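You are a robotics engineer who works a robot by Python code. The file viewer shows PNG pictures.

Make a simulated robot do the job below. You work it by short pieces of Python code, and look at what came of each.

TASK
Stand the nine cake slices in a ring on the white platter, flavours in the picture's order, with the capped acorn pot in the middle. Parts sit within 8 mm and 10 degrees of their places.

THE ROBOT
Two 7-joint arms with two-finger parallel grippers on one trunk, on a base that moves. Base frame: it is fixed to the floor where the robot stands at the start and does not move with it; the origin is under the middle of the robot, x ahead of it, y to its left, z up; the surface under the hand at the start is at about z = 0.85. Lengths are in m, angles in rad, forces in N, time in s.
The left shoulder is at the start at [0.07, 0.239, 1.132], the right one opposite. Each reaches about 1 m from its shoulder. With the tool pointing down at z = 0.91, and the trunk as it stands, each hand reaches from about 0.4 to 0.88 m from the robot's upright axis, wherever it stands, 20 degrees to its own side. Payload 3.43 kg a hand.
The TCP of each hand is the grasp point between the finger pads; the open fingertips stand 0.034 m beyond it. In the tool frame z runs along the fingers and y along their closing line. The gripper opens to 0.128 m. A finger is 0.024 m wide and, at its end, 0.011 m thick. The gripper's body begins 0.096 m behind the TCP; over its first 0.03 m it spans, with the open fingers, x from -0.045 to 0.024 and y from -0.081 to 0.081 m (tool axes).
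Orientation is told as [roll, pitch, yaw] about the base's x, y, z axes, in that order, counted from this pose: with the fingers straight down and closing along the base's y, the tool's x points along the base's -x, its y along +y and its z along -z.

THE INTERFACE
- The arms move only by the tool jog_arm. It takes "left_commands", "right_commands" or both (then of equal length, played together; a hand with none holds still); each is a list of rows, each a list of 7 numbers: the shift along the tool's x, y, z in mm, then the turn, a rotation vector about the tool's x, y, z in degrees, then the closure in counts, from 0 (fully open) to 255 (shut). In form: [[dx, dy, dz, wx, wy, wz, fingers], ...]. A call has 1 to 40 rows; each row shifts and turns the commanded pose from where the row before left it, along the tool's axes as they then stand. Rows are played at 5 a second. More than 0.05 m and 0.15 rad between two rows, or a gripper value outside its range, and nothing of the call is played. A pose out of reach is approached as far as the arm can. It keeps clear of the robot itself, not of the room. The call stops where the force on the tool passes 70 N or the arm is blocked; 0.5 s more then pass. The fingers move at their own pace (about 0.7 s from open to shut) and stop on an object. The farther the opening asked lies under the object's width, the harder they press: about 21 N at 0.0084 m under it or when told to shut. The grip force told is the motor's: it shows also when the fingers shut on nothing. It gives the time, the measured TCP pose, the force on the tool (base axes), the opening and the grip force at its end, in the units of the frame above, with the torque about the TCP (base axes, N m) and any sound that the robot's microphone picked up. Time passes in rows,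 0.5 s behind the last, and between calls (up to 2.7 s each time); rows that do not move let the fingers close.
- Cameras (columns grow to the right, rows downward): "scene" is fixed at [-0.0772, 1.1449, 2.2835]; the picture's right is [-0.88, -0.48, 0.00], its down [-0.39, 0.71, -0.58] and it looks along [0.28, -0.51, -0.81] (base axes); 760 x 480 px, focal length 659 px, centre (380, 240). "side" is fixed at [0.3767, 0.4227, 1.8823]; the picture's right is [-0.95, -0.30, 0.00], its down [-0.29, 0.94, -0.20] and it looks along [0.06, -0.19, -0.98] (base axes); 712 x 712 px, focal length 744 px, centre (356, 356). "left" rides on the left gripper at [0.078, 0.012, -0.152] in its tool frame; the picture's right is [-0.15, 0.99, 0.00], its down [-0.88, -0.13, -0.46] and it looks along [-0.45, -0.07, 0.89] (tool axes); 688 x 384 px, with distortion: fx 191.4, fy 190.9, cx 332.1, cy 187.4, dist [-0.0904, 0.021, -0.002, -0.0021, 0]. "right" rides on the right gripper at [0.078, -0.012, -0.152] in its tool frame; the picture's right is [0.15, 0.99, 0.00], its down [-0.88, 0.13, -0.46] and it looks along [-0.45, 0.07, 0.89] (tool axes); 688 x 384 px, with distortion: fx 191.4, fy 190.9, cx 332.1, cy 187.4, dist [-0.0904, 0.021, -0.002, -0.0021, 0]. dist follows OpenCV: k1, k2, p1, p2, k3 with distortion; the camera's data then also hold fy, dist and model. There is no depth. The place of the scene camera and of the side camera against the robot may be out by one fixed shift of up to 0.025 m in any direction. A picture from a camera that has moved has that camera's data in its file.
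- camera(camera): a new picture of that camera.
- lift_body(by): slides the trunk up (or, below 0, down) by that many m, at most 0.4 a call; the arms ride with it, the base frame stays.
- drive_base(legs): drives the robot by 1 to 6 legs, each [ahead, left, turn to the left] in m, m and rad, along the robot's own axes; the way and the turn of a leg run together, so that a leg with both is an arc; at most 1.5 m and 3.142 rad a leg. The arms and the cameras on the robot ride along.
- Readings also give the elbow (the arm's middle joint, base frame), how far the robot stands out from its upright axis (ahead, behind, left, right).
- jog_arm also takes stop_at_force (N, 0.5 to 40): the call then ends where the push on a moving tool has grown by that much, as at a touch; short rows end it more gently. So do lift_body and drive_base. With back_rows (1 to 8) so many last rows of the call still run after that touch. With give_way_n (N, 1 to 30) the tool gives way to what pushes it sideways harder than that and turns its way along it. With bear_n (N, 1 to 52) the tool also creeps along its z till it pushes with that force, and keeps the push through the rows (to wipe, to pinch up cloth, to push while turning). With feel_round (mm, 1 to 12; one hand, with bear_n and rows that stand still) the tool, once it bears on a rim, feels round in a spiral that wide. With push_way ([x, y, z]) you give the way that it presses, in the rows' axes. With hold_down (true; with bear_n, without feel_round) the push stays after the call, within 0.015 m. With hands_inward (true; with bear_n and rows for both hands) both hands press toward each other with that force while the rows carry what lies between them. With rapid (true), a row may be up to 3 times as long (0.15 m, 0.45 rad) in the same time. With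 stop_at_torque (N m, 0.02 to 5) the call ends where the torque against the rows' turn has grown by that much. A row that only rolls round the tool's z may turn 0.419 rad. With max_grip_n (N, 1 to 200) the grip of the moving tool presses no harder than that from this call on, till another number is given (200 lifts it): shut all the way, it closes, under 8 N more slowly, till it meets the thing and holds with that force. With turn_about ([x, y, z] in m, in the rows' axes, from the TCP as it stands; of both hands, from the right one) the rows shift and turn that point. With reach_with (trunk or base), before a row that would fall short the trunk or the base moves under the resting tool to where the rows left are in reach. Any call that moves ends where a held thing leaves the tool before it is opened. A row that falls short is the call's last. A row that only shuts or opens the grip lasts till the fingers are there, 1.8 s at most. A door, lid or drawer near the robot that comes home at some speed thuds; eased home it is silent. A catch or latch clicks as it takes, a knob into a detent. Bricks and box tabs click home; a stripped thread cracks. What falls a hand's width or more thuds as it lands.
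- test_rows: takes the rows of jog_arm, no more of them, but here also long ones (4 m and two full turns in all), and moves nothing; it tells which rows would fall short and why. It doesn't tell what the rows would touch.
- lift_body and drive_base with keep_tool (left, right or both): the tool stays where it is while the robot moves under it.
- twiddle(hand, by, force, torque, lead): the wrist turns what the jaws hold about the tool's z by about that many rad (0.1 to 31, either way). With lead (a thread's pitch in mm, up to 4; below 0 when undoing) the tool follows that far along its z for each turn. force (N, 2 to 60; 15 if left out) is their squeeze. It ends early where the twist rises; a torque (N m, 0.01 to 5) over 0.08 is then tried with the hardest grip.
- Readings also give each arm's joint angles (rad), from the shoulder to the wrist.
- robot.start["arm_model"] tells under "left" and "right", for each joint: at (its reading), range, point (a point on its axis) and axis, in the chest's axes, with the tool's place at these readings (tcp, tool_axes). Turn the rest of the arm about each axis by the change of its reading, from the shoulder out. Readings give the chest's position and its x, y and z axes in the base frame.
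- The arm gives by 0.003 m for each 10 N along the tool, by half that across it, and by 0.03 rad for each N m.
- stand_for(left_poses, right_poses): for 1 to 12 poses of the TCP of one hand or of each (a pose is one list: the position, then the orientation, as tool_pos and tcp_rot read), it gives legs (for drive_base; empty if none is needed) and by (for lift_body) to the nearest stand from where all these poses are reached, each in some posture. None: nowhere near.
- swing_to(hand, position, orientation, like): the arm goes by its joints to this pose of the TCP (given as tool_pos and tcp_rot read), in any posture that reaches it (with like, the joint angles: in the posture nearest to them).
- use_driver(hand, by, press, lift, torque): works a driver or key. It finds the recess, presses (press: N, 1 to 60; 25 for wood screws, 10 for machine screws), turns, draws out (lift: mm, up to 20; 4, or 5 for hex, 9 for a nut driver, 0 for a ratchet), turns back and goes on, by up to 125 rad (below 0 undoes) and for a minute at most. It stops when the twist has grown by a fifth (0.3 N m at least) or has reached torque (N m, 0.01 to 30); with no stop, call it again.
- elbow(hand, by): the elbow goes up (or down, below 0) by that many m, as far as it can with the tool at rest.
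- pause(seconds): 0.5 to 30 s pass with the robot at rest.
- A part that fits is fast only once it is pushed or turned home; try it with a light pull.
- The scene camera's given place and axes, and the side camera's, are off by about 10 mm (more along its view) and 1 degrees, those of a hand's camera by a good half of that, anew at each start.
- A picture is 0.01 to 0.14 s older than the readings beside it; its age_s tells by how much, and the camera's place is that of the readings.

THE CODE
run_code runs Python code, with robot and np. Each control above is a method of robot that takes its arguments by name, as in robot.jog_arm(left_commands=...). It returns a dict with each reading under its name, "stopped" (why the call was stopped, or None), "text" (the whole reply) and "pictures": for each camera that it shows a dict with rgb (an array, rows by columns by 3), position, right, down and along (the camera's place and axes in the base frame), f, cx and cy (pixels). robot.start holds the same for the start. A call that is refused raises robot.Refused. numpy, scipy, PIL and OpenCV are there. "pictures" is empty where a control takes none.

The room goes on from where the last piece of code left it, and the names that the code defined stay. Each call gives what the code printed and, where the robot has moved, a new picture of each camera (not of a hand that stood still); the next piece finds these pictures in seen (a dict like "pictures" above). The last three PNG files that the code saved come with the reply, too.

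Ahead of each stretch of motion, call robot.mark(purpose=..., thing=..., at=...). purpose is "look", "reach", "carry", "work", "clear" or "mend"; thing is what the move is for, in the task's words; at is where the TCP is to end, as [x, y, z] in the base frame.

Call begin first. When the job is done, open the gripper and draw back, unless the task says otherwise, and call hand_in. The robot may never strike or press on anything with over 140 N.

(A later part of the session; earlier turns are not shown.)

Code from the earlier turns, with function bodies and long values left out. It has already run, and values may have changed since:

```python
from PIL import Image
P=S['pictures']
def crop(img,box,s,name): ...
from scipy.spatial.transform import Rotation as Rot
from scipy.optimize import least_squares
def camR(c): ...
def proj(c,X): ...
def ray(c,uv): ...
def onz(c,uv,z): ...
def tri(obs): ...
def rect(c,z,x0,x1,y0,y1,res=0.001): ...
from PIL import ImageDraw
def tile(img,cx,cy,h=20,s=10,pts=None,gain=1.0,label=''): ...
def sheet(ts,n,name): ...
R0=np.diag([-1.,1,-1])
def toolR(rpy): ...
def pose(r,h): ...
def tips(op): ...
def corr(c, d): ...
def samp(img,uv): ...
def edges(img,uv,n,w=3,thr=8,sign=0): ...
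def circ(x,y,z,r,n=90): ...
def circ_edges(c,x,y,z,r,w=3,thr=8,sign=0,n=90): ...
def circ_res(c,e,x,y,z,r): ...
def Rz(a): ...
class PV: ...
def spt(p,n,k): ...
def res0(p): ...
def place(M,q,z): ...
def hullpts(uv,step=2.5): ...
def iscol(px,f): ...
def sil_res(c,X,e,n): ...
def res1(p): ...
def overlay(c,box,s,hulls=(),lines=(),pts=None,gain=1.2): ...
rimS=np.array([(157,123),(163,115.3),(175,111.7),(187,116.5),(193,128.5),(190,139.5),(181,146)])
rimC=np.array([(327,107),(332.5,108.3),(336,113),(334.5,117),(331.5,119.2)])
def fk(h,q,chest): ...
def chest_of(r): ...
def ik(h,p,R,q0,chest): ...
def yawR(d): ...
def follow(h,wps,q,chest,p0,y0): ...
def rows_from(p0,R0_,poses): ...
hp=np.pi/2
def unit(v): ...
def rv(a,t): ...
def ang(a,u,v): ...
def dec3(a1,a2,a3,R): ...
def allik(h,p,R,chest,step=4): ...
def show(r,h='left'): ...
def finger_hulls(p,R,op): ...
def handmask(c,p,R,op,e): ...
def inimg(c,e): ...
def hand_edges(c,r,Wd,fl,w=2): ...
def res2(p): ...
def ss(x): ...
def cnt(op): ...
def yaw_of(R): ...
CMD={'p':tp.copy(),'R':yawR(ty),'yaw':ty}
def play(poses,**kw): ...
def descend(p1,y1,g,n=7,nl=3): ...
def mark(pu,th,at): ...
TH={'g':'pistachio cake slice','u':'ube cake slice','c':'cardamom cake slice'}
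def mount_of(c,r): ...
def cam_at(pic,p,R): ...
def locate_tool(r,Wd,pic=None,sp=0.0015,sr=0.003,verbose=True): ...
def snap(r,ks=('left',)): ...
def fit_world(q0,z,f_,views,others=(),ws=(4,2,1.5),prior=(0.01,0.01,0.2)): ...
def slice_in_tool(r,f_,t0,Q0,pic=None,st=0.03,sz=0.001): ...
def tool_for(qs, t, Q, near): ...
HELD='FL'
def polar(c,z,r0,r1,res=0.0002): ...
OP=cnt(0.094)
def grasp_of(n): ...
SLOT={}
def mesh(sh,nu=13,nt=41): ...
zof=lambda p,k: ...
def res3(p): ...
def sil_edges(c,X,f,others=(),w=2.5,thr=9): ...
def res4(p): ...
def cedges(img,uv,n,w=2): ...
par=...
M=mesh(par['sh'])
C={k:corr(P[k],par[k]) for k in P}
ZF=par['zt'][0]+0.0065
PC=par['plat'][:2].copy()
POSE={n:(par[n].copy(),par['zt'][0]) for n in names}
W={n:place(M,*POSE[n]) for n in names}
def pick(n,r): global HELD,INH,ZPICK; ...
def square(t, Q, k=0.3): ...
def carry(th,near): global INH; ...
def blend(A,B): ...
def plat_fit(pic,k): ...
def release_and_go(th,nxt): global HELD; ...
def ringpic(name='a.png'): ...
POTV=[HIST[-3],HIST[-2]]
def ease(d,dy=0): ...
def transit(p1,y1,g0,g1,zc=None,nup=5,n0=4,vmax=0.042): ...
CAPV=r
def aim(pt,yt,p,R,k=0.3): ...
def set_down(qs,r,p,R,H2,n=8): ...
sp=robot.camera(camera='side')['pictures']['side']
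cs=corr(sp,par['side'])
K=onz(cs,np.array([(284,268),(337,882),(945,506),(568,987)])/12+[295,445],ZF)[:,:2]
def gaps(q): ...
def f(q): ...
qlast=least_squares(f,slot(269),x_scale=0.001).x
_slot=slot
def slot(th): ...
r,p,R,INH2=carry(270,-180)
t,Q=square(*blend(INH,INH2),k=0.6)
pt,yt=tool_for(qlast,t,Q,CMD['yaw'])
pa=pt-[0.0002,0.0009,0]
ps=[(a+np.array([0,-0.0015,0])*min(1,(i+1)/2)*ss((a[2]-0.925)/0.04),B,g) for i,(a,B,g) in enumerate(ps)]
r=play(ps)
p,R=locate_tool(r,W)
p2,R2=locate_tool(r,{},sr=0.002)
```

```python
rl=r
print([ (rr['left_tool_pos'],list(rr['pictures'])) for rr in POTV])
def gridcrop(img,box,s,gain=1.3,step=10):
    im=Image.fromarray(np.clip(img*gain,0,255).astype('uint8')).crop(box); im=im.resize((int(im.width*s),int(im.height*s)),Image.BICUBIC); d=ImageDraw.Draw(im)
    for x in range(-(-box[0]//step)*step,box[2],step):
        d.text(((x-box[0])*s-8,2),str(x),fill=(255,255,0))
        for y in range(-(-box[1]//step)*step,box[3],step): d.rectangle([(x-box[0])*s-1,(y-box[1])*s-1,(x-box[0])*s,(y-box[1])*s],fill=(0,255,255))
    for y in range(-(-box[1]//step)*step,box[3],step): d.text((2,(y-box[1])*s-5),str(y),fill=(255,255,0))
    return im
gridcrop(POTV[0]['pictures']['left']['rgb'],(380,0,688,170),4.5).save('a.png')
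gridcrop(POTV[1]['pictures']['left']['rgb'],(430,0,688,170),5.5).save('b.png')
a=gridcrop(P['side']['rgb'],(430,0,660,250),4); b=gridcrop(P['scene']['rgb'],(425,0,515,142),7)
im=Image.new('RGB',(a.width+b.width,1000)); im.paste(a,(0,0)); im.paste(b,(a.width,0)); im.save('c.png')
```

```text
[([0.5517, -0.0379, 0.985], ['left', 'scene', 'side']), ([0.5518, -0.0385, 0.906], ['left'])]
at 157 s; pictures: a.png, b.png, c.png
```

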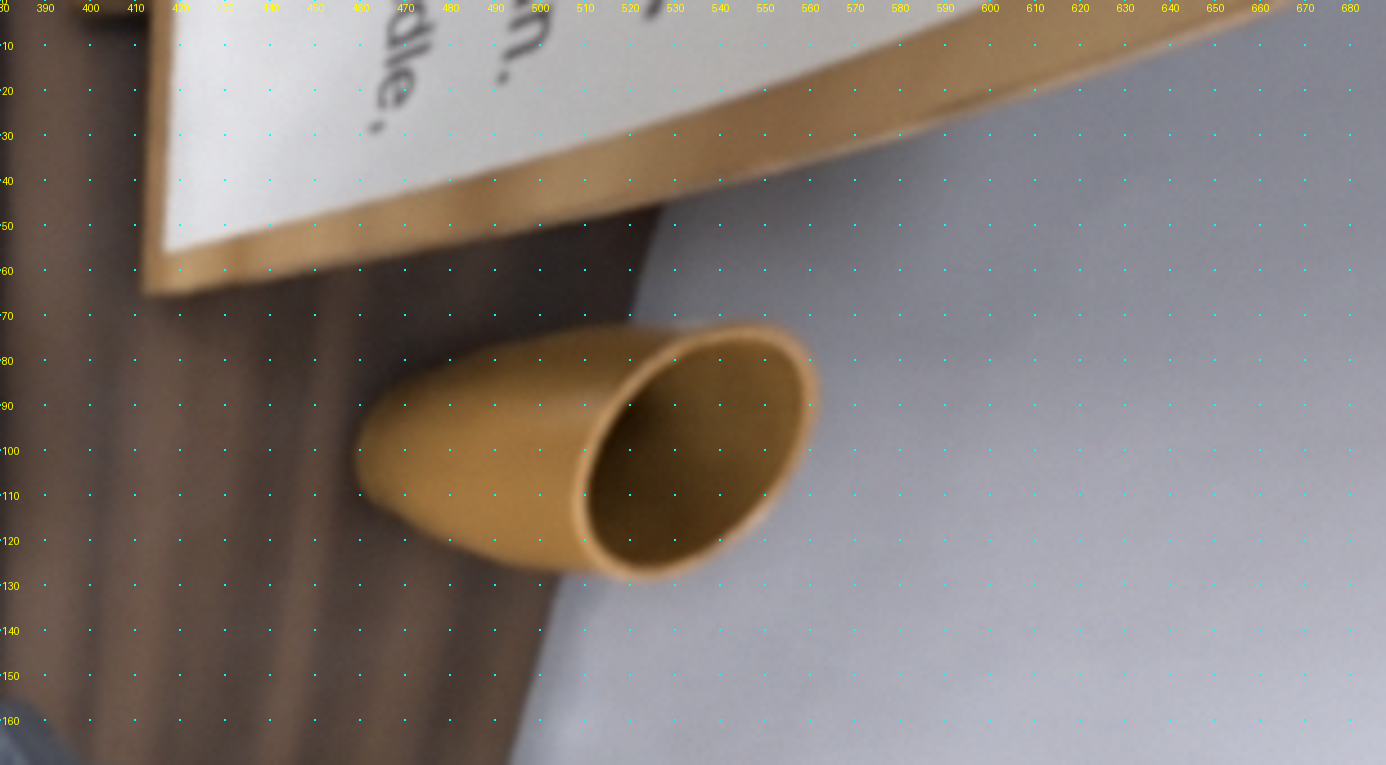

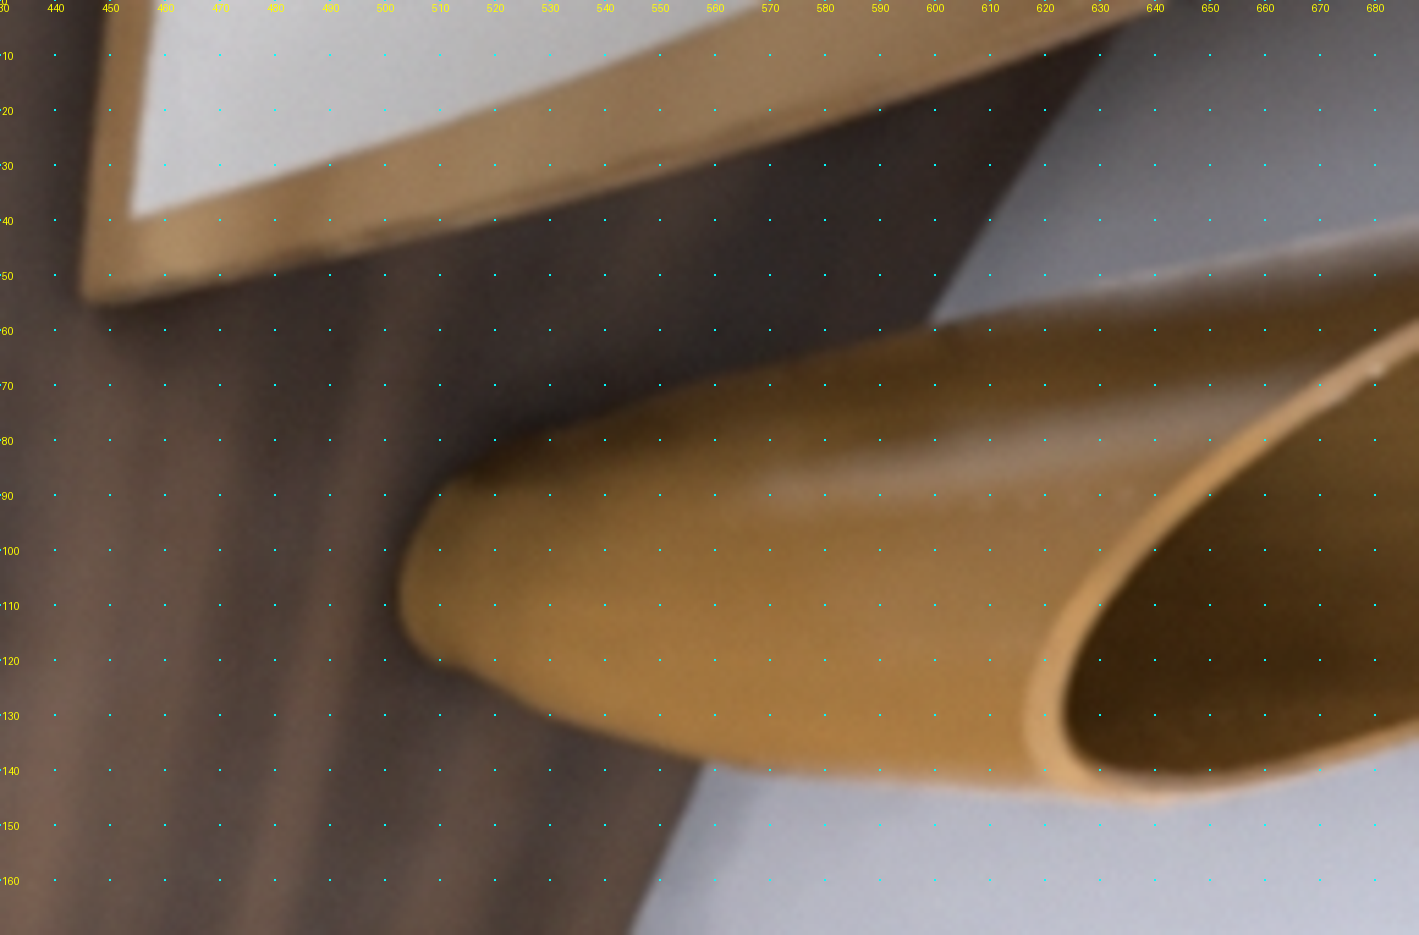

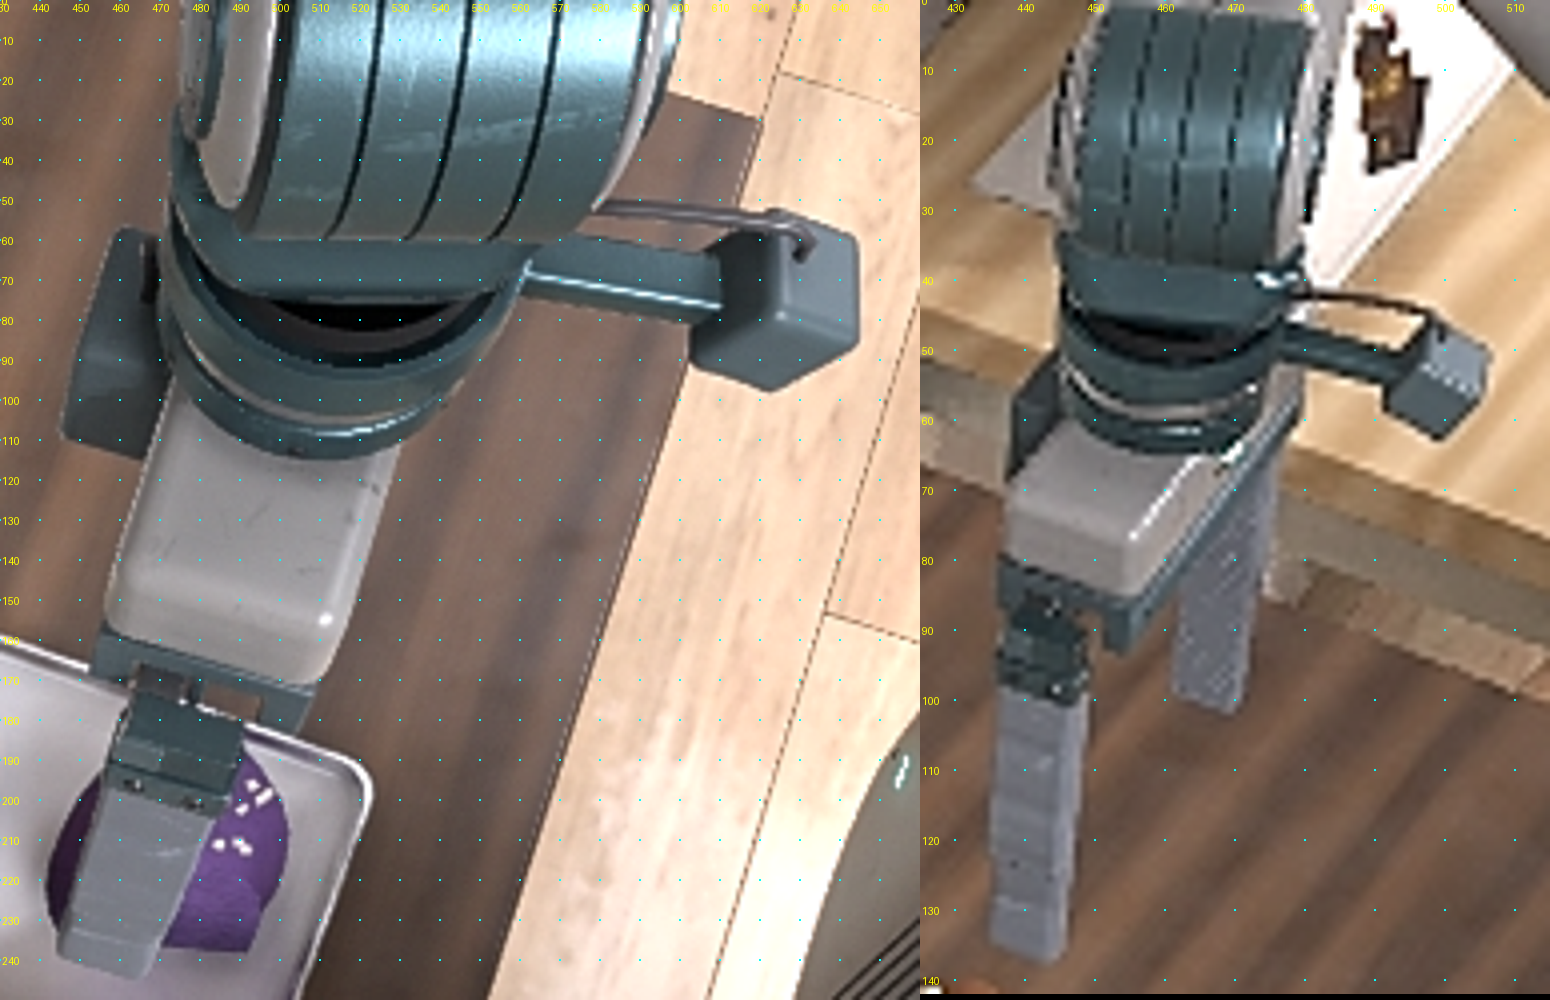

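```python
Wt={n:place(M,par[n],par['zt'][0]) for n in ('FR','MR','NR','FC','MC','NC')}; h_=HELD; HELD=None
cA,cB=[cam_at(rr['pictures']['left'],*locate_tool(rr,Wt)) for rr in POTV]; HELD=h_
rimA=np.array([(572,505),(590,430),(640,365),(700,332),(752,323),(800,340),(820,390),(805,460),(760,530),(700,571),(650,582),(595,565)])/4.5+[380,0]
rimB=np.array([(1024,715),(1050,630),(1150,510),(1300,395),(1410,325),(1060,785),(1150,803),(1300,780),(1410,740)])/5.5+[430,0]
f=lambda v:np.r_[circ_res(C['side'],rimS,*v),circ_res(C['scene'],rimC,*v),circ_res(cA,rimA,*v),circ_res(cB,rimB,*v)*0.4]
s=least_squares(f,[0.77,0.0,0.94,0.025]); print('pot rim',s.x,np.round(s.fun,1)); pot=s.x
inA=np.array([(587,505),(640,380),(750,338),(805,390),(760,510),(650,566)])/4.5+[380,0]
print('inner r',np.linalg.norm(onz(cA,inA,pot[2])[:,:2]-pot[:2],axis=1))
def tang(c,uv,ax):
    d=ray(c,uv); t=((ax-c['position'][:2])@d[:,:2].T)/(d[:,:2]**2).sum(1); X=c['position']+d*t[:,None]
    return np.c_[X[:,2],np.linalg.norm(X[:,:2]-ax,axis=1)]
print(tang(cB,np.array([(445,667),(470,672),(550,715),(700,760),(800,775),(950,790),(455,478),(560,432),(700,385),(930,325),(1150,272),(1400,218)])/5.5+[430,0],pot[:2]))
print('foot',np.linalg.norm(onz(cB,np.array([(399,590),(415,530),(415,645)])/5.5+[430,0],0.85)[:,:2]-pot[:2],axis=1))
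print('sign corner',tri([(cA,np.array([143,295])/4.5+[380,0]),(cB,np.array([80,303])/5.5+[430,0]),(C['side'],(237,207.5))]))
print('paper corner',tri([(cA,np.array([163,254])/4.5+[380,0]),(cB,np.array([130,220])/5.5+[430,0]),(C['side'],(232.3,209.8))]))
print('top corner',tri([(C['side'],(99.7,64.5)),(C['scene'],(305.3,61))]),tri([(C['side'],(102.3,77.3)),(C['scene'],(305.4,65.7))]))
print('table back',onz(cA,np.array([(662,205),(510,760)])/4.5+[380,0],0.85),onz(C['scene'],[(160,291),(385,51)],0.85))
print('skirting',onz(C['scene'],[(172,478),(228,408)],0.0))
a=gridcrop(P['scene']['rgb'],(140,380,270,480),6); b=gridcrop(CAPV['pictures']['left']['rgb'],(540,120,660,220),6,gain=1.7)
im=Image.new('RGB',(a.width+b.width,600)); im.paste(a,(0,0)); im.paste(b,(a.width,0)); im.save('c.png')
```

```text
tool vs reading mm [ 0.6  0.9 -0.1] deg [-0.02 -0.08 -0.04] rms 0.45 n 382  vs cmd [ 156.1 -442.3   74. ]
   tool vs reading mm [ 1.1  0.9 -1.3] deg [-0.06  0.04 -0.06] rms 0.5 n 263  vs cmd [ 156.7 -442.8   -6.2]
pot rim [0.7658 0.0114 0.9439 0.0271] [-0.9  0.2  0.5 -0.1 -0.4 -0.1 -0.6 -0.2 -0.1  0.3  0.5  0.5  0.1  0.6  0.8 -0.1 -0.4 -0.2 -0.1  0.5  1.4  0.8 -0.2 -0.  -0.3  0.1  0.1  0.   0.2 -0.5 -0.6
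 -0.2 -0.6]
inner r [0.0237 0.0252 0.0241 0.0242 0.0248 0.0231]
[[0.8486 0.0213]
 [0.8548 0.0214]
 [0.8758 0.0262]
 [0.9035 0.0286]
 [0.9167 0.0282]
 [0.9316 0.0272]
 [0.8331 0.0143]
 [0.8537 0.0214]
 [0.8752 0.0263]
 [0.8997 0.029 ]
 [0.9149 0.0295]
 [0.9268 0.0288]]
foot [0.021  0.0211 0.0209]
sign corner (array([0.6697, 0.0614, 0.8586]), [array([0.2, 0.3]), array([-0. , -0.4]), array([0.1, 0.1])])
paper corner (array([0.6716, 0.0706, 0.8686]), [array([ 0.5, -0. ]), array([0.1, 0.2]), array([0.4, 0.3])])
top corner (array([0.782 , 0.0558, 1.1545]), [array([-1.1, -0.1]), array([0.4, 0.1])]) (array([0.7754, 0.0672, 1.1503]), [array([-0.5, -0. ]), array([0.2, 0.1])])
table back [[ 0.83    0.071   0.85  ]
 [ 0.825  -0.1063  0.85  ]] [[ 0.8466  0.6741  0.85  ]
 [ 0.8142 -0.4168  0.85  ]]
skirting [[0.874  0.9367 0.    ]
 [0.8602 0.647  0.    ]]
at 157 s; pictures: c.png
```

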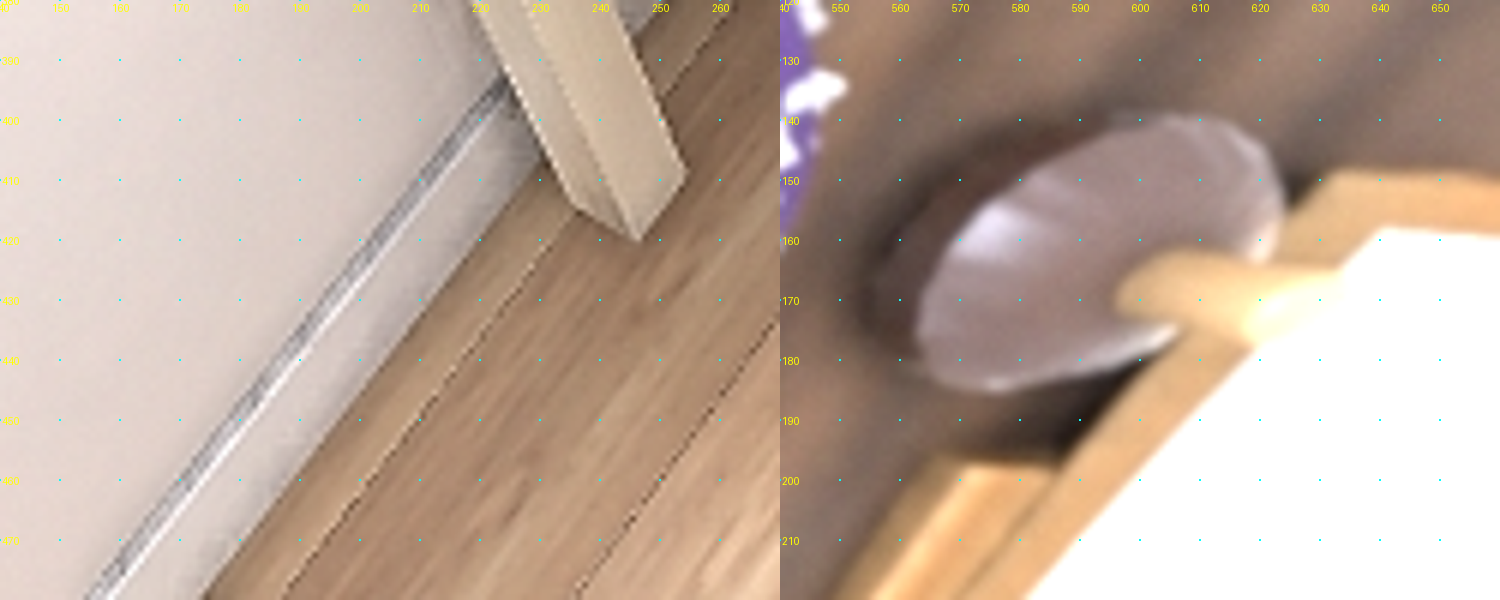

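```python
def boxpts(x,y,z,n=7): 
    return np.array(np.meshgrid(np.linspace(*x,n),np.linspace(*y,n),np.linspace(*z,n))).reshape(3,-1).T
def hand_pts(op):
    d={}
    d['fing']=np.vstack([boxpts((-.012,.012),(s*op/2,s*(op/2+.011)),(0.0,.034),4) for s in(1,-1)]+[boxpts((-.014,.014),(s*op/2,s*(op/2+.017)),(-.096,0.012),12) for s in(1,-1)])
    d['body']=np.vstack([boxpts((-.025,.025),(-.068,.068),(-.145,-.096),9),boxpts((-.046,0),(-.03,.03),(-.145,-.096))])
    d['cam']=np.vstack([boxpts((.062,.104),(-.005,.03),(-.185,-.14),5),boxpts((.03,.07),(0,.02),(-.17,-.15),4)])
    a=np.linspace(0,2*np.pi,24); d['wrist']=np.vstack([np.c_[rr*np.cos(a),rr*np.sin(a),np.full(24,z)] for z,rr in((-.15,.036),(-.17,.038),(-.19,.045),(-.21,.055),(-.236,.058),(-.27,.05))])
    return d
sb=np.array([0.6697,0.0575,0.8586]); su=unit(np.array([0.782,0.0555,1.1545])-sb); sw=unit([0.029,1,0]); sn=unit(np.cross(sw,su))
def d_sign(X):
    Y=np.c_[(X-sb)@sw,(X-sb)@su,(X-sb)@sn]; lo=np.array([0,-0.01,0]); hi=np.array([0.446,0.322,0.014])
    return np.linalg.norm(np.maximum(np.maximum(lo-Y,Y-hi),0),axis=1).min()
def d_wall(X): return (0.845+0.029*X[:,1]-X[:,0]).min()
def leanR(yaw,tilt): return Rz(np.radians(yaw))@rv([0,1,0],np.radians(tilt))@R0   # tilt>0: hand leans away from its camera side
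print(sn,leanR(-135,30)[:,2])
gpt=np.array([0.7662,0.0112,0.930])
from scipy.spatial import cKDTree
Md=mesh(par['sh'],25,121); ringT=cKDTree(np.vstack([place(Md,slot(t),ZF) for t in list(SLOT.values())+[270]]))
ch=chest_of(rl)
for yaw in (-110,-120,-135):
  for tilt in (25,32,40):
    R=leanR(yaw,tilt); p=gpt-R[:,2]*0.024; H=hand_pts(0.072)
    txt='%d %d '%(yaw,tilt)+' '.join('%s %.0f/%.0f'%(k,1000*d_sign(p+v@R.T),1000*d_wall(p+v@R.T)) for k,v in H.items())
    pr=np.r_[PC,0.939]-R[:,2]*0.024; txt+=' ring %.0f'%(1000*ringT.query(pr+hand_pts(0.064)['fing']@R.T)[0].min())
    for dz in (0,-0.08,-0.15):
        o=[s for s in allik('left',p,R,(ch[0]+[0,0,dz],ch[1]),step=10) if s[1][1]<hp]
        txt+=' | '+(str(np.round(max(o,key=lambda s:s[0])[1],1)) if o else '-')
    print(txt)
```

```text
[ 0.9345 -0.0271 -0.3549] [ 0.3536  0.3536 -0.866 ]
-110 25 fing 20/26 body 61/23 cam 18/43 wrist 82/56 ring 6 | - | [ 1.3 -0.2 -1.6  0.5  1.  -1.5 -1.1] | [ 1.4 -0.2 -1.5  0.7  1.  -1.7 -1.1]
-110 32 fing 21/27 body 75/28 cam 41/50 wrist 102/64 ring 5 | - | - | [ 1.4 -0.2 -1.5  0.6  0.9 -1.7 -1.1]
-110 40 fing 20/28 body 89/33 cam 68/59 wrist 124/73 ring 5 | - | - | -
-120 25 fing 13/29 body 54/33 cam 19/41 wrist 79/72 ring 5 | - | [ 1.3 -0.1 -1.6  0.7  1.  -1.5 -1.2] | [ 1.4 -0.1 -1.5  0.8  1.  -1.7 -1.2]
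-120 32 fing 14/30 body 67/39 cam 40/52 wrist 98/85 ring 5 | - | [ 1.2 -0.2 -1.5  0.7  0.7 -1.6 -1.2] | [ 1.3 -0.1 -1.5  0.8  0.9 -1.7 -1.1]
-120 40 fing 16/30 body 81/47 cam 66/65 wrist 119/98 ring 5 | - | [ 1.2 -0.3 -1.5  0.6  0.5 -1.6 -1.2] | [ 1.3 -0.2 -1.5  0.8  0.7 -1.8 -1.1]
-135 25 fing 8/35 body 41/49 cam 22/40 wrist 73/94 ring 5 | [ 1.2 -0.1 -1.6  0.7  0.8 -1.4 -1.4] | [ 1.3 -0.  -1.6  0.9  1.  -1.5 -1.3] | [ 1.4 -0.  -1.7  1.   1.1 -1.5 -1.3]
-135 32 fing 10/34 body 54/59 cam 39/56 wrist 92/109 ring 5 | [ 1.1 -0.1 -1.6  0.7  0.7 -1.4 -1.3] | [ 1.2 -0.1 -1.5  1.   0.7 -1.6 -1.3] | [ 1.4 -0.  -1.7  1.1  1.  -1.6 -1.2]
-135 40 fing 11/34 body 67/69 cam 63/75 wrist 111/124 ring 5 | [ 1.1 -0.2 -1.6  0.7  0.5 -1.5 -1.3] | [ 1.2 -0.1 -1.5  1.   0.5 -1.6 -1.3] | [ 1.4 -0.1 -1.7  1.1  0.8 -1.7 -1.2]
at 157 s; pictures: none, as the robot has not moved
```

```python
from scipy.spatial.transform import Slerp
from scipy.ndimage import gaussian_filter1d
def flow(wps,R1,g0,g1,rot=(0.15,0.7),gat=0.3,rad=0.02,vmax=0.04,p0=None,R0_=None,acc=4):
    # rounded path through the waypoints, turning on the way
    p0=CMD['p'] if p0 is None else p0; R0_=CMD['R'] if R0_ is None else R0_
    Pn=np.vstack([p0,wps]); L=np.r_[0,np.cumsum(np.linalg.norm(np.diff(Pn,axis=0),axis=1))]
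    s=np.linspace(0,L[-1],int(L[-1]/0.001)+1); D=np.c_[[np.interp(s,L,Pn[:,k]) for k in range(3)]].T
    m=len(D)-1; E=np.vstack([2*D[0]-D[m:0:-1],D,2*D[-1]-D[-2::-1]]); D=gaussian_filter1d(E,rad/0.001,axis=0)[m:m+len(D)]
    sl=Slerp([0,1],Rot.from_matrix([R0_,R1])); n=max(int(np.ceil(L[-1]/vmax)),3)
    while True:
        i=np.arange(n)+0.5; v=np.minimum(ss(i/acc),ss((n-i)/acc)); u=np.cumsum(v)/v.sum()
        ps=[(np.array([np.interp(a*L[-1],s,D[:,k]) for k in range(3)]),sl(float(ss((a-rot[0])/(rot[1]-rot[0])))).as_matrix(),g0 if a<gat else g1) for a in u]
        rw=np.array(rows_from(p0,R0_,ps))
        if np.linalg.norm(rw[:,:3],axis=1).max()<=vmax*1000 and np.linalg.norm(rw[:,3:6],axis=1).max()<8.3: return ps
        n+=1
def clear(ps,op,extra=None):
    H=np.vstack(list(hand_pts(op).values())+([extra] if extra is not None else []))
    return [int(1000*min(d_sign(a+H@B.T),d_wall(a+H@B.T),ringT.query(a+H@B.T)[0].min())) for a,B,g in ps]
RP=leanR(-133,30); gpt=np.array([0.7662,0.0112,0.932]); pg=gpt-RP[:,2]*0.024; ppre=pg-RP[:,2]*0.07
ps1=flow([np.r_[CMD['p'][:2],1.02],[0.64,0.0,1.025],ppre],RP,OP,cnt(0.07),rot=(0.17,0.7))
ps2=flow([pg],RP,cnt(0.07),cnt(0.07),p0=ppre,R0_=RP,vmax=0.02,acc=3)
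print(len(ps1),clear(ps1,0.07),clear(ps2,0.07))
print(robot.test_rows(left_commands=rows_from(CMD['p'],CMD['R'],ps1+ps2))['text'])
pr=np.r_[PC,0.941]-RP[:,2]*0.024
print(robot.test_rows(left_commands=rows_from(CMD['p'],CMD['R'],ps1[::2]+[(pg+[0.004,-0.002,-0.004],RP,0),(pg+[0,0,0.02],RP,0),((0.66,-0.02,1.05),RP,0),(pr+[0,0,0.11],RP,0),(pr,RP,0)]))['text'])
for s in allik('left',pg,RP,ch,step=20): print(np.round(s[1],2),s[2])
```

```text
24 [0, 0, 0, 16, 37, 42, 44, 59, 82, 108, 136, 154, 134, 116, 98, 80, 64, 58, 63, 59, 37, 27, 27, 27] [27, 24, 18, 14, 10, 10, 10]
every row is in reach
every row is in reach
[ 1.25 -0.15 -1.88  0.71  1.01 -1.3  -1.22] [0.4648 0.1422 1.2912]
[ 1.34 -0.2  -2.19  0.71  1.31 -1.18 -1.16] [0.4707 0.1268 1.322 ]
[ 1.42 -0.28 -2.51  0.71  1.63 -1.05 -1.15] [0.4696 0.103  1.3474]
[ 0.81 -0.38 -0.3   0.71 -0.54 -1.45 -1.82] [0.3786 0.0716 1.1848]
[ 0.86 -0.28 -0.61  0.71 -0.23 -1.5  -1.69] [0.3964 0.1012 1.1894]
[ 0.94 -0.21 -0.93  0.71  0.09 -1.51 -1.56] [0.4164 0.1255 1.2046]
[ 1.03 -0.16 -1.24  0.71  0.4  -1.48 -1.43] [0.4359 0.1416 1.2287]
[ 1.14 -0.14 -1.56  0.71  0.7  -1.41 -1.31] [0.4528 0.1474 1.2588]
at 157 s; pictures: scene, side
```

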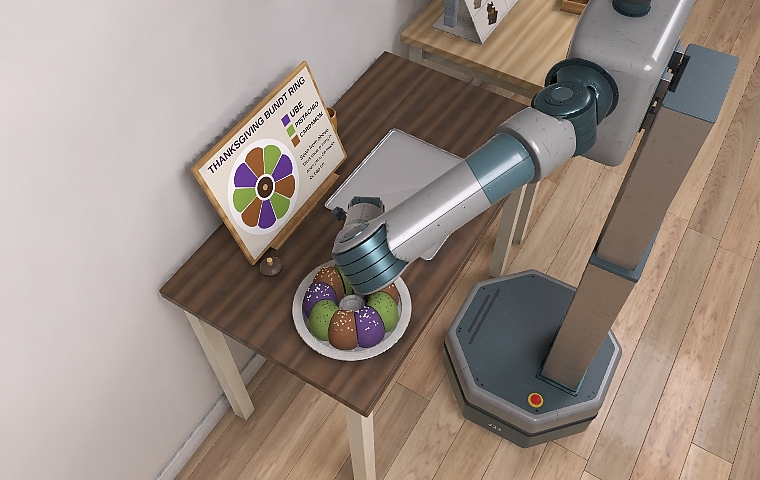

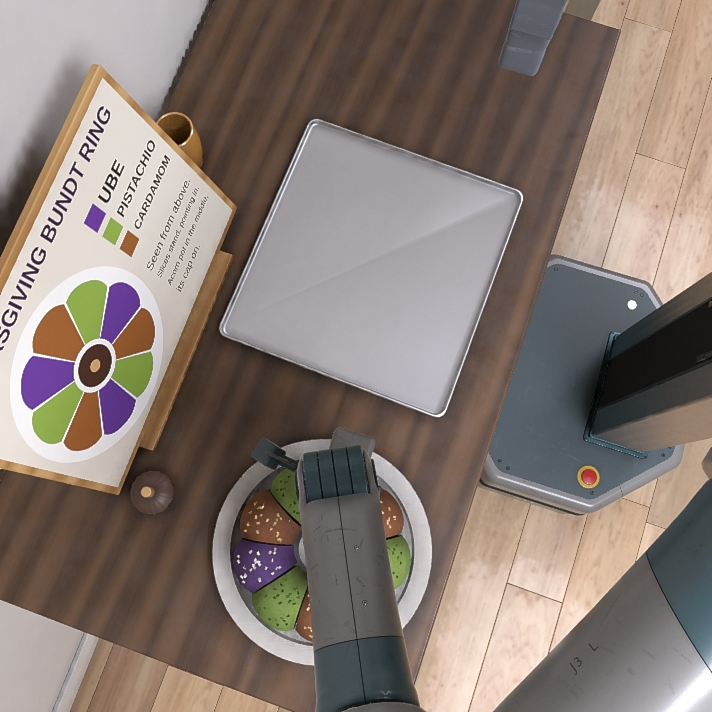

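```python
r=release_and_go(270,None)
ps1=flow([np.r_[CMD['p'][:2],1.025],[0.64,0.0,1.025],ppre],RP,OP,cnt(0.07),rot=(0.17,0.7),vmax=0.035,acc=5)
mark('reach','acorn pot',pg); r=play(ps1); snap(r,('left','side','scene','right')); ringpic()
```

```text
t 157.7 stop None pos [0.3978, 0.4058, 0.9101] rot [  -0.11    0.   -179.22] F [0.7, 0.0, -0.4] T [-0.02, 0.0, -0.01] open 0.0937 grip 0.0
   q [1.288, 1.169, -2.126, 2.047, 1.002, -0.935, -2.025] el [0.2474, 0.6232, 1.3625] chest [0.0049, 0.0018, 1.4339] []
   err mm [ 1.6  0.5 -0.8] deg [ 0.11  0.   -0.08]
t 164.0 stop None pos [0.7347, -0.0234, 1.012] rot [   0.06   29.97 -132.87] F [-0.9, 0.4, 0.6] T [0.0, -0.01, 0.02] open 0.0693 grip 0.0
   q [1.314, -0.098, -1.773, 0.974, 0.962, -1.492, -1.114] el [0.4769, 0.1659, 1.32] chest [0.0057, -0.0016, 1.4318] []
   err mm [ 0.6 -0.2 -1.4] deg [-0.06 -0.01  0.1 ]
at 164 s; pictures: scene, left, side, a.png
```

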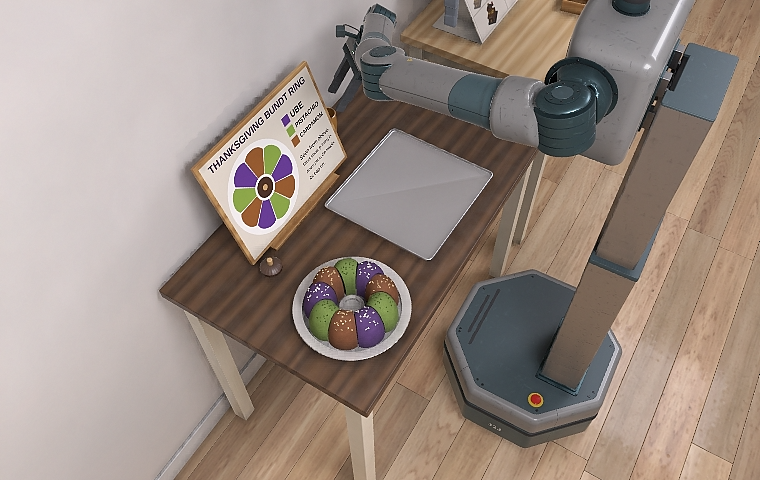

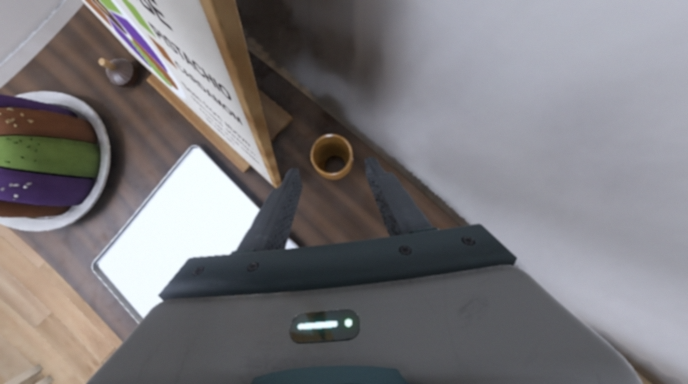

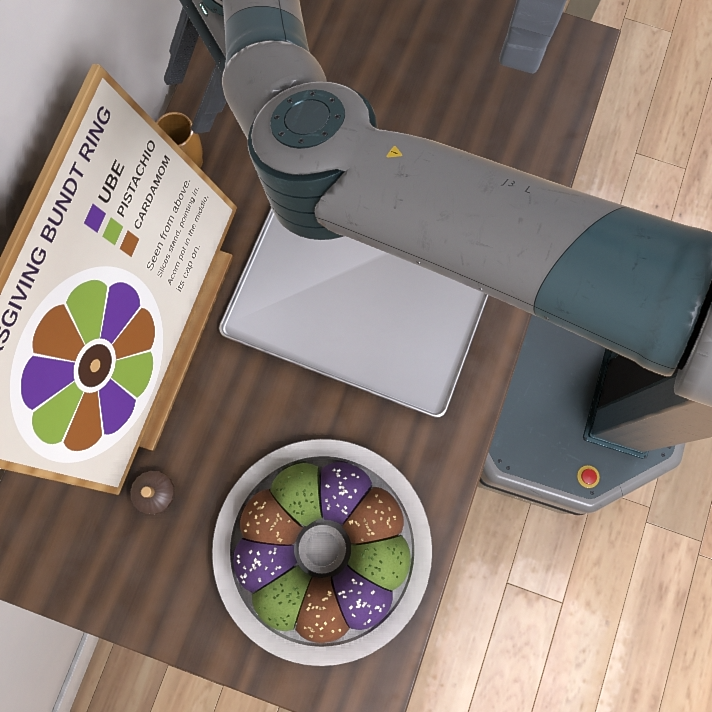

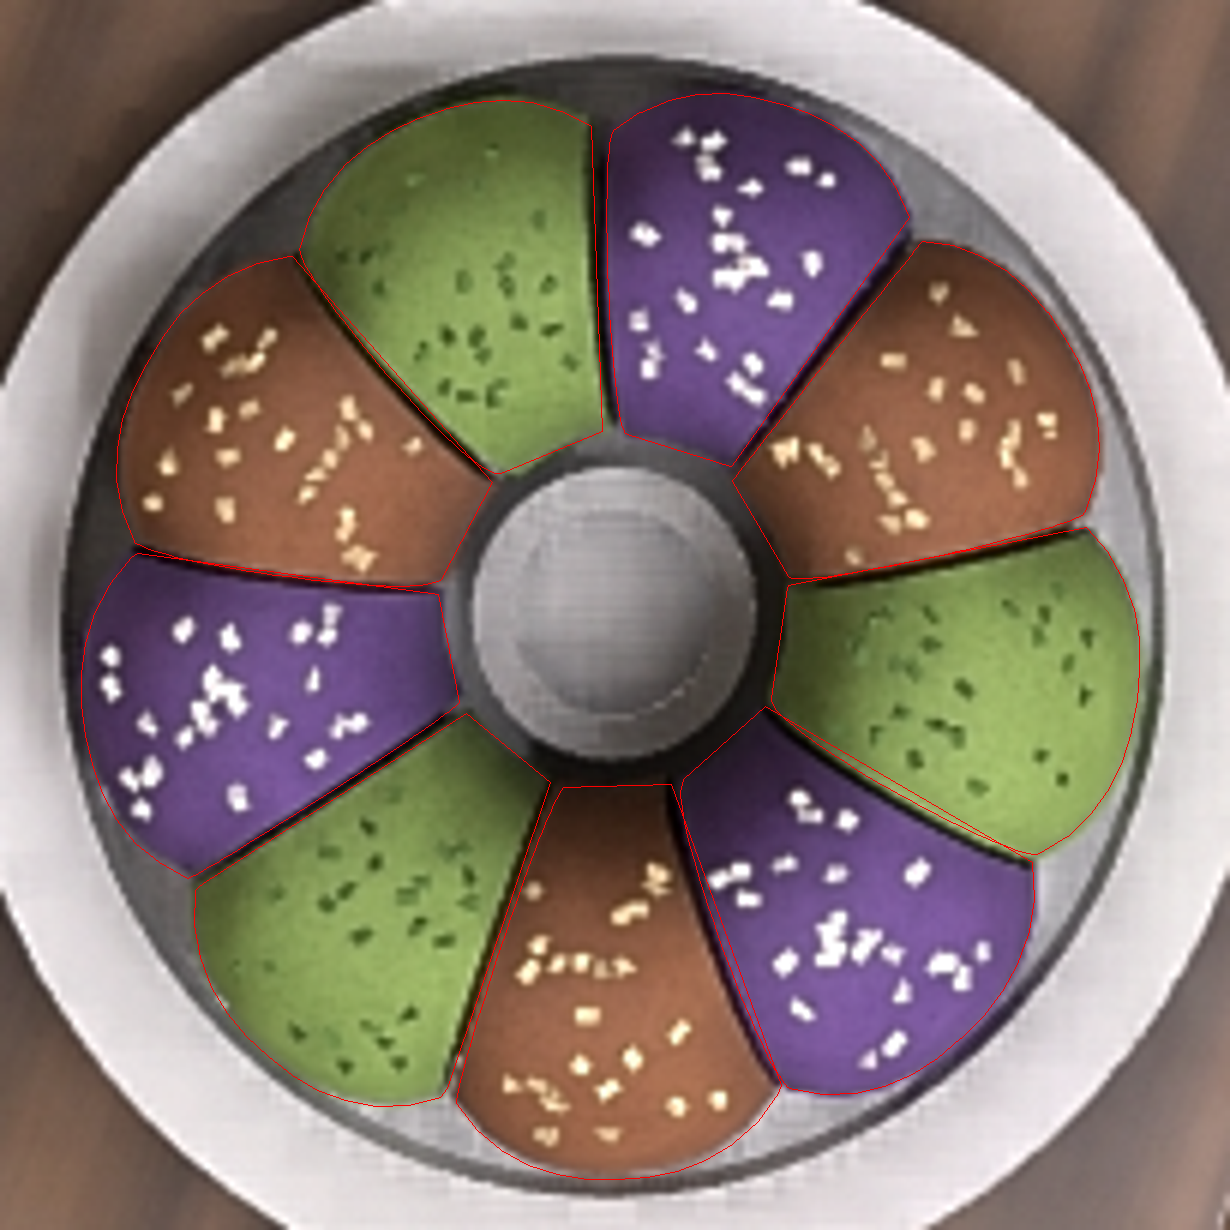

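```python
rpre=r; RINGSIDE=r['pictures']['side']
def fit_circ(c,v,free=(0,1),ws=(4,2,1.5),sign=-1,thr=8,r=None):
    v=np.array(v,float); free=list(free)
    for w in ws:
        e=circ_edges(c,*v,w=w,thr=thr,sign=sign)
        if r is not None: e=e[handmask(c,*pose(r,'left'),r['left_opening'],e)]
        def f(d): u=v.copy(); u[free]=d; return circ_res(c,e,*u)/0.4
        s=least_squares(f,v[free],loss='cauchy',x_scale=0.001); v[free]=s.x
    print('   circle',v,len(e),round(np.sqrt((s.fun**2).mean())*0.4,2)); return v
p,R=pose(r,'left'); c=cam_at(r['pictures']['left'],p,R)
vo=fit_circ(c,[0.766,0.011,0.943,0.027],free=(0,1,3)); vi=fit_circ(c,[*vo[:3],0.024],free=(0,1,3),sign=1,ws=(1.5,1.5))
H=hand_pts(0.07)
fp=[np.array([[sx*0.012,sy*(0.035+t),0.034] for sx,t in((-1,0),(1,0),(1,0.011),(-1,0.011),(-1,0))])@RP.T+pg for sy in(-1,1)]
overlay(c,(220,70,420,230),7,[],[circ(*vo),circ(*vi),np.array([sb+su*t for t in np.linspace(0,0.3,20)]),np.array([sb+su*t+sn*0.014 for t in np.linspace(0,0.3,20)])]+fp,gain=1.4).save('a.png')
```

```text
circle [0.7658 0.0107 0.943  0.0276] 89 0.23
   circle [0.7658 0.0108 0.943  0.0234] 90 0.12
at 164 s; pictures: a.png
```

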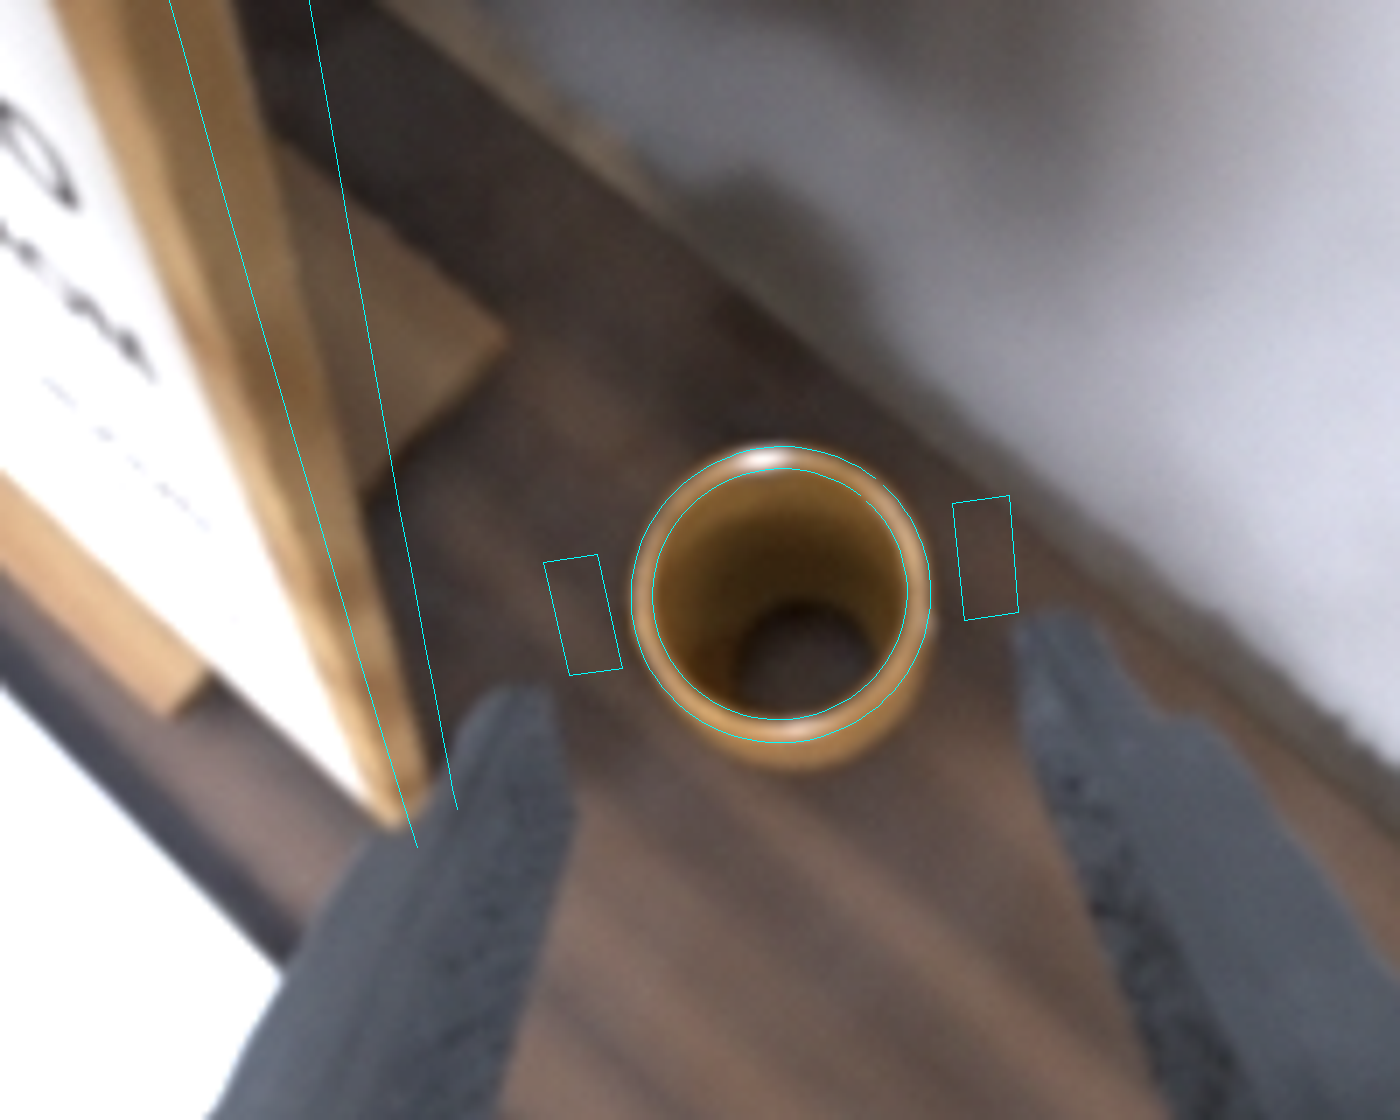

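```python
gpt=np.array([0.7659,0.0107,0.932]); pg=gpt-RP[:,2]*0.024
mark('reach','acorn pot',pg); r=play(flow([pg],RP,cnt(0.07),cnt(0.07),vmax=0.018,acc=3)); snap(r); rg0=r
p,R=pose(r,'left'); c=cam_at(r['pictures']['left'],p,R)
vi=fit_circ(c,[0.7658,0.0108,0.943,0.0236],free=(0,1,3),sign=1,ws=(3,1.5))
off=R.T@(np.r_[vi[:2],0.932]-p); print(off)
assert np.abs(off[:2]).max()<0.0025
r=play([(CMD['p'],CMD['R'],255)],max_grip_n=14); snap(r); rg1=r
p,R=pose(r,'left'); c=cam_at(r['pictures']['left'],p,R)
vi2=fit_circ(c,vi,free=(0,1,3),sign=1,ws=(3,1.5)); print(R.T@(np.r_[vi2[:2],0.932]-p))
sheet([tile(rr['pictures']['left']['rgb'],333,175,h=50,s=7,gain=1.4) for rr in (rg0,rg1)],2,'a.png')
```

```text
t 165.7 stop None pos [0.7584, 0.0018, 0.9513] rot [   0.     29.85 -132.87] F [-0.3, -0.2, -0.9] T [0.0, 0.03, 0.0] open 0.0693 grip 0.0
   q [1.222, -0.133, -1.787, 0.749, 0.92, -1.347, -1.22] el [0.4648, 0.1505, 1.2825] chest [0.0057, -0.0016, 1.4318] []
   err mm [ 0.7 -0.1 -1.5] deg [-0.11  0.1   0.13]
   circle [0.7661 0.0113 0.943  0.0237] 86 0.37
[ 0.0009 -0.0008  0.0228]
t 166.7 stop None pos [0.7589, 0.0021, 0.9508] rot [  -0.06   29.85 -132.93] F [-0.3, 0.2, 1.5] T [0.03, 0.05, 0.0] open 0.0571 grip 12.0
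   q [1.222, -0.136, -1.785, 0.738, 0.922, -1.346, -1.227] el [0.4616, 0.1493, 1.2802] chest [0.0055, -0.0015, 1.4318] []
   err mm [ 1.2  0.2 -2. ] deg [-0.08  0.14  0.1 ]
   circle [0.767  0.0104 0.943  0.0238] 89 0.41
[0.0007 0.0003 0.0221]
at 167 s; pictures: scene, left, side, a.png
```

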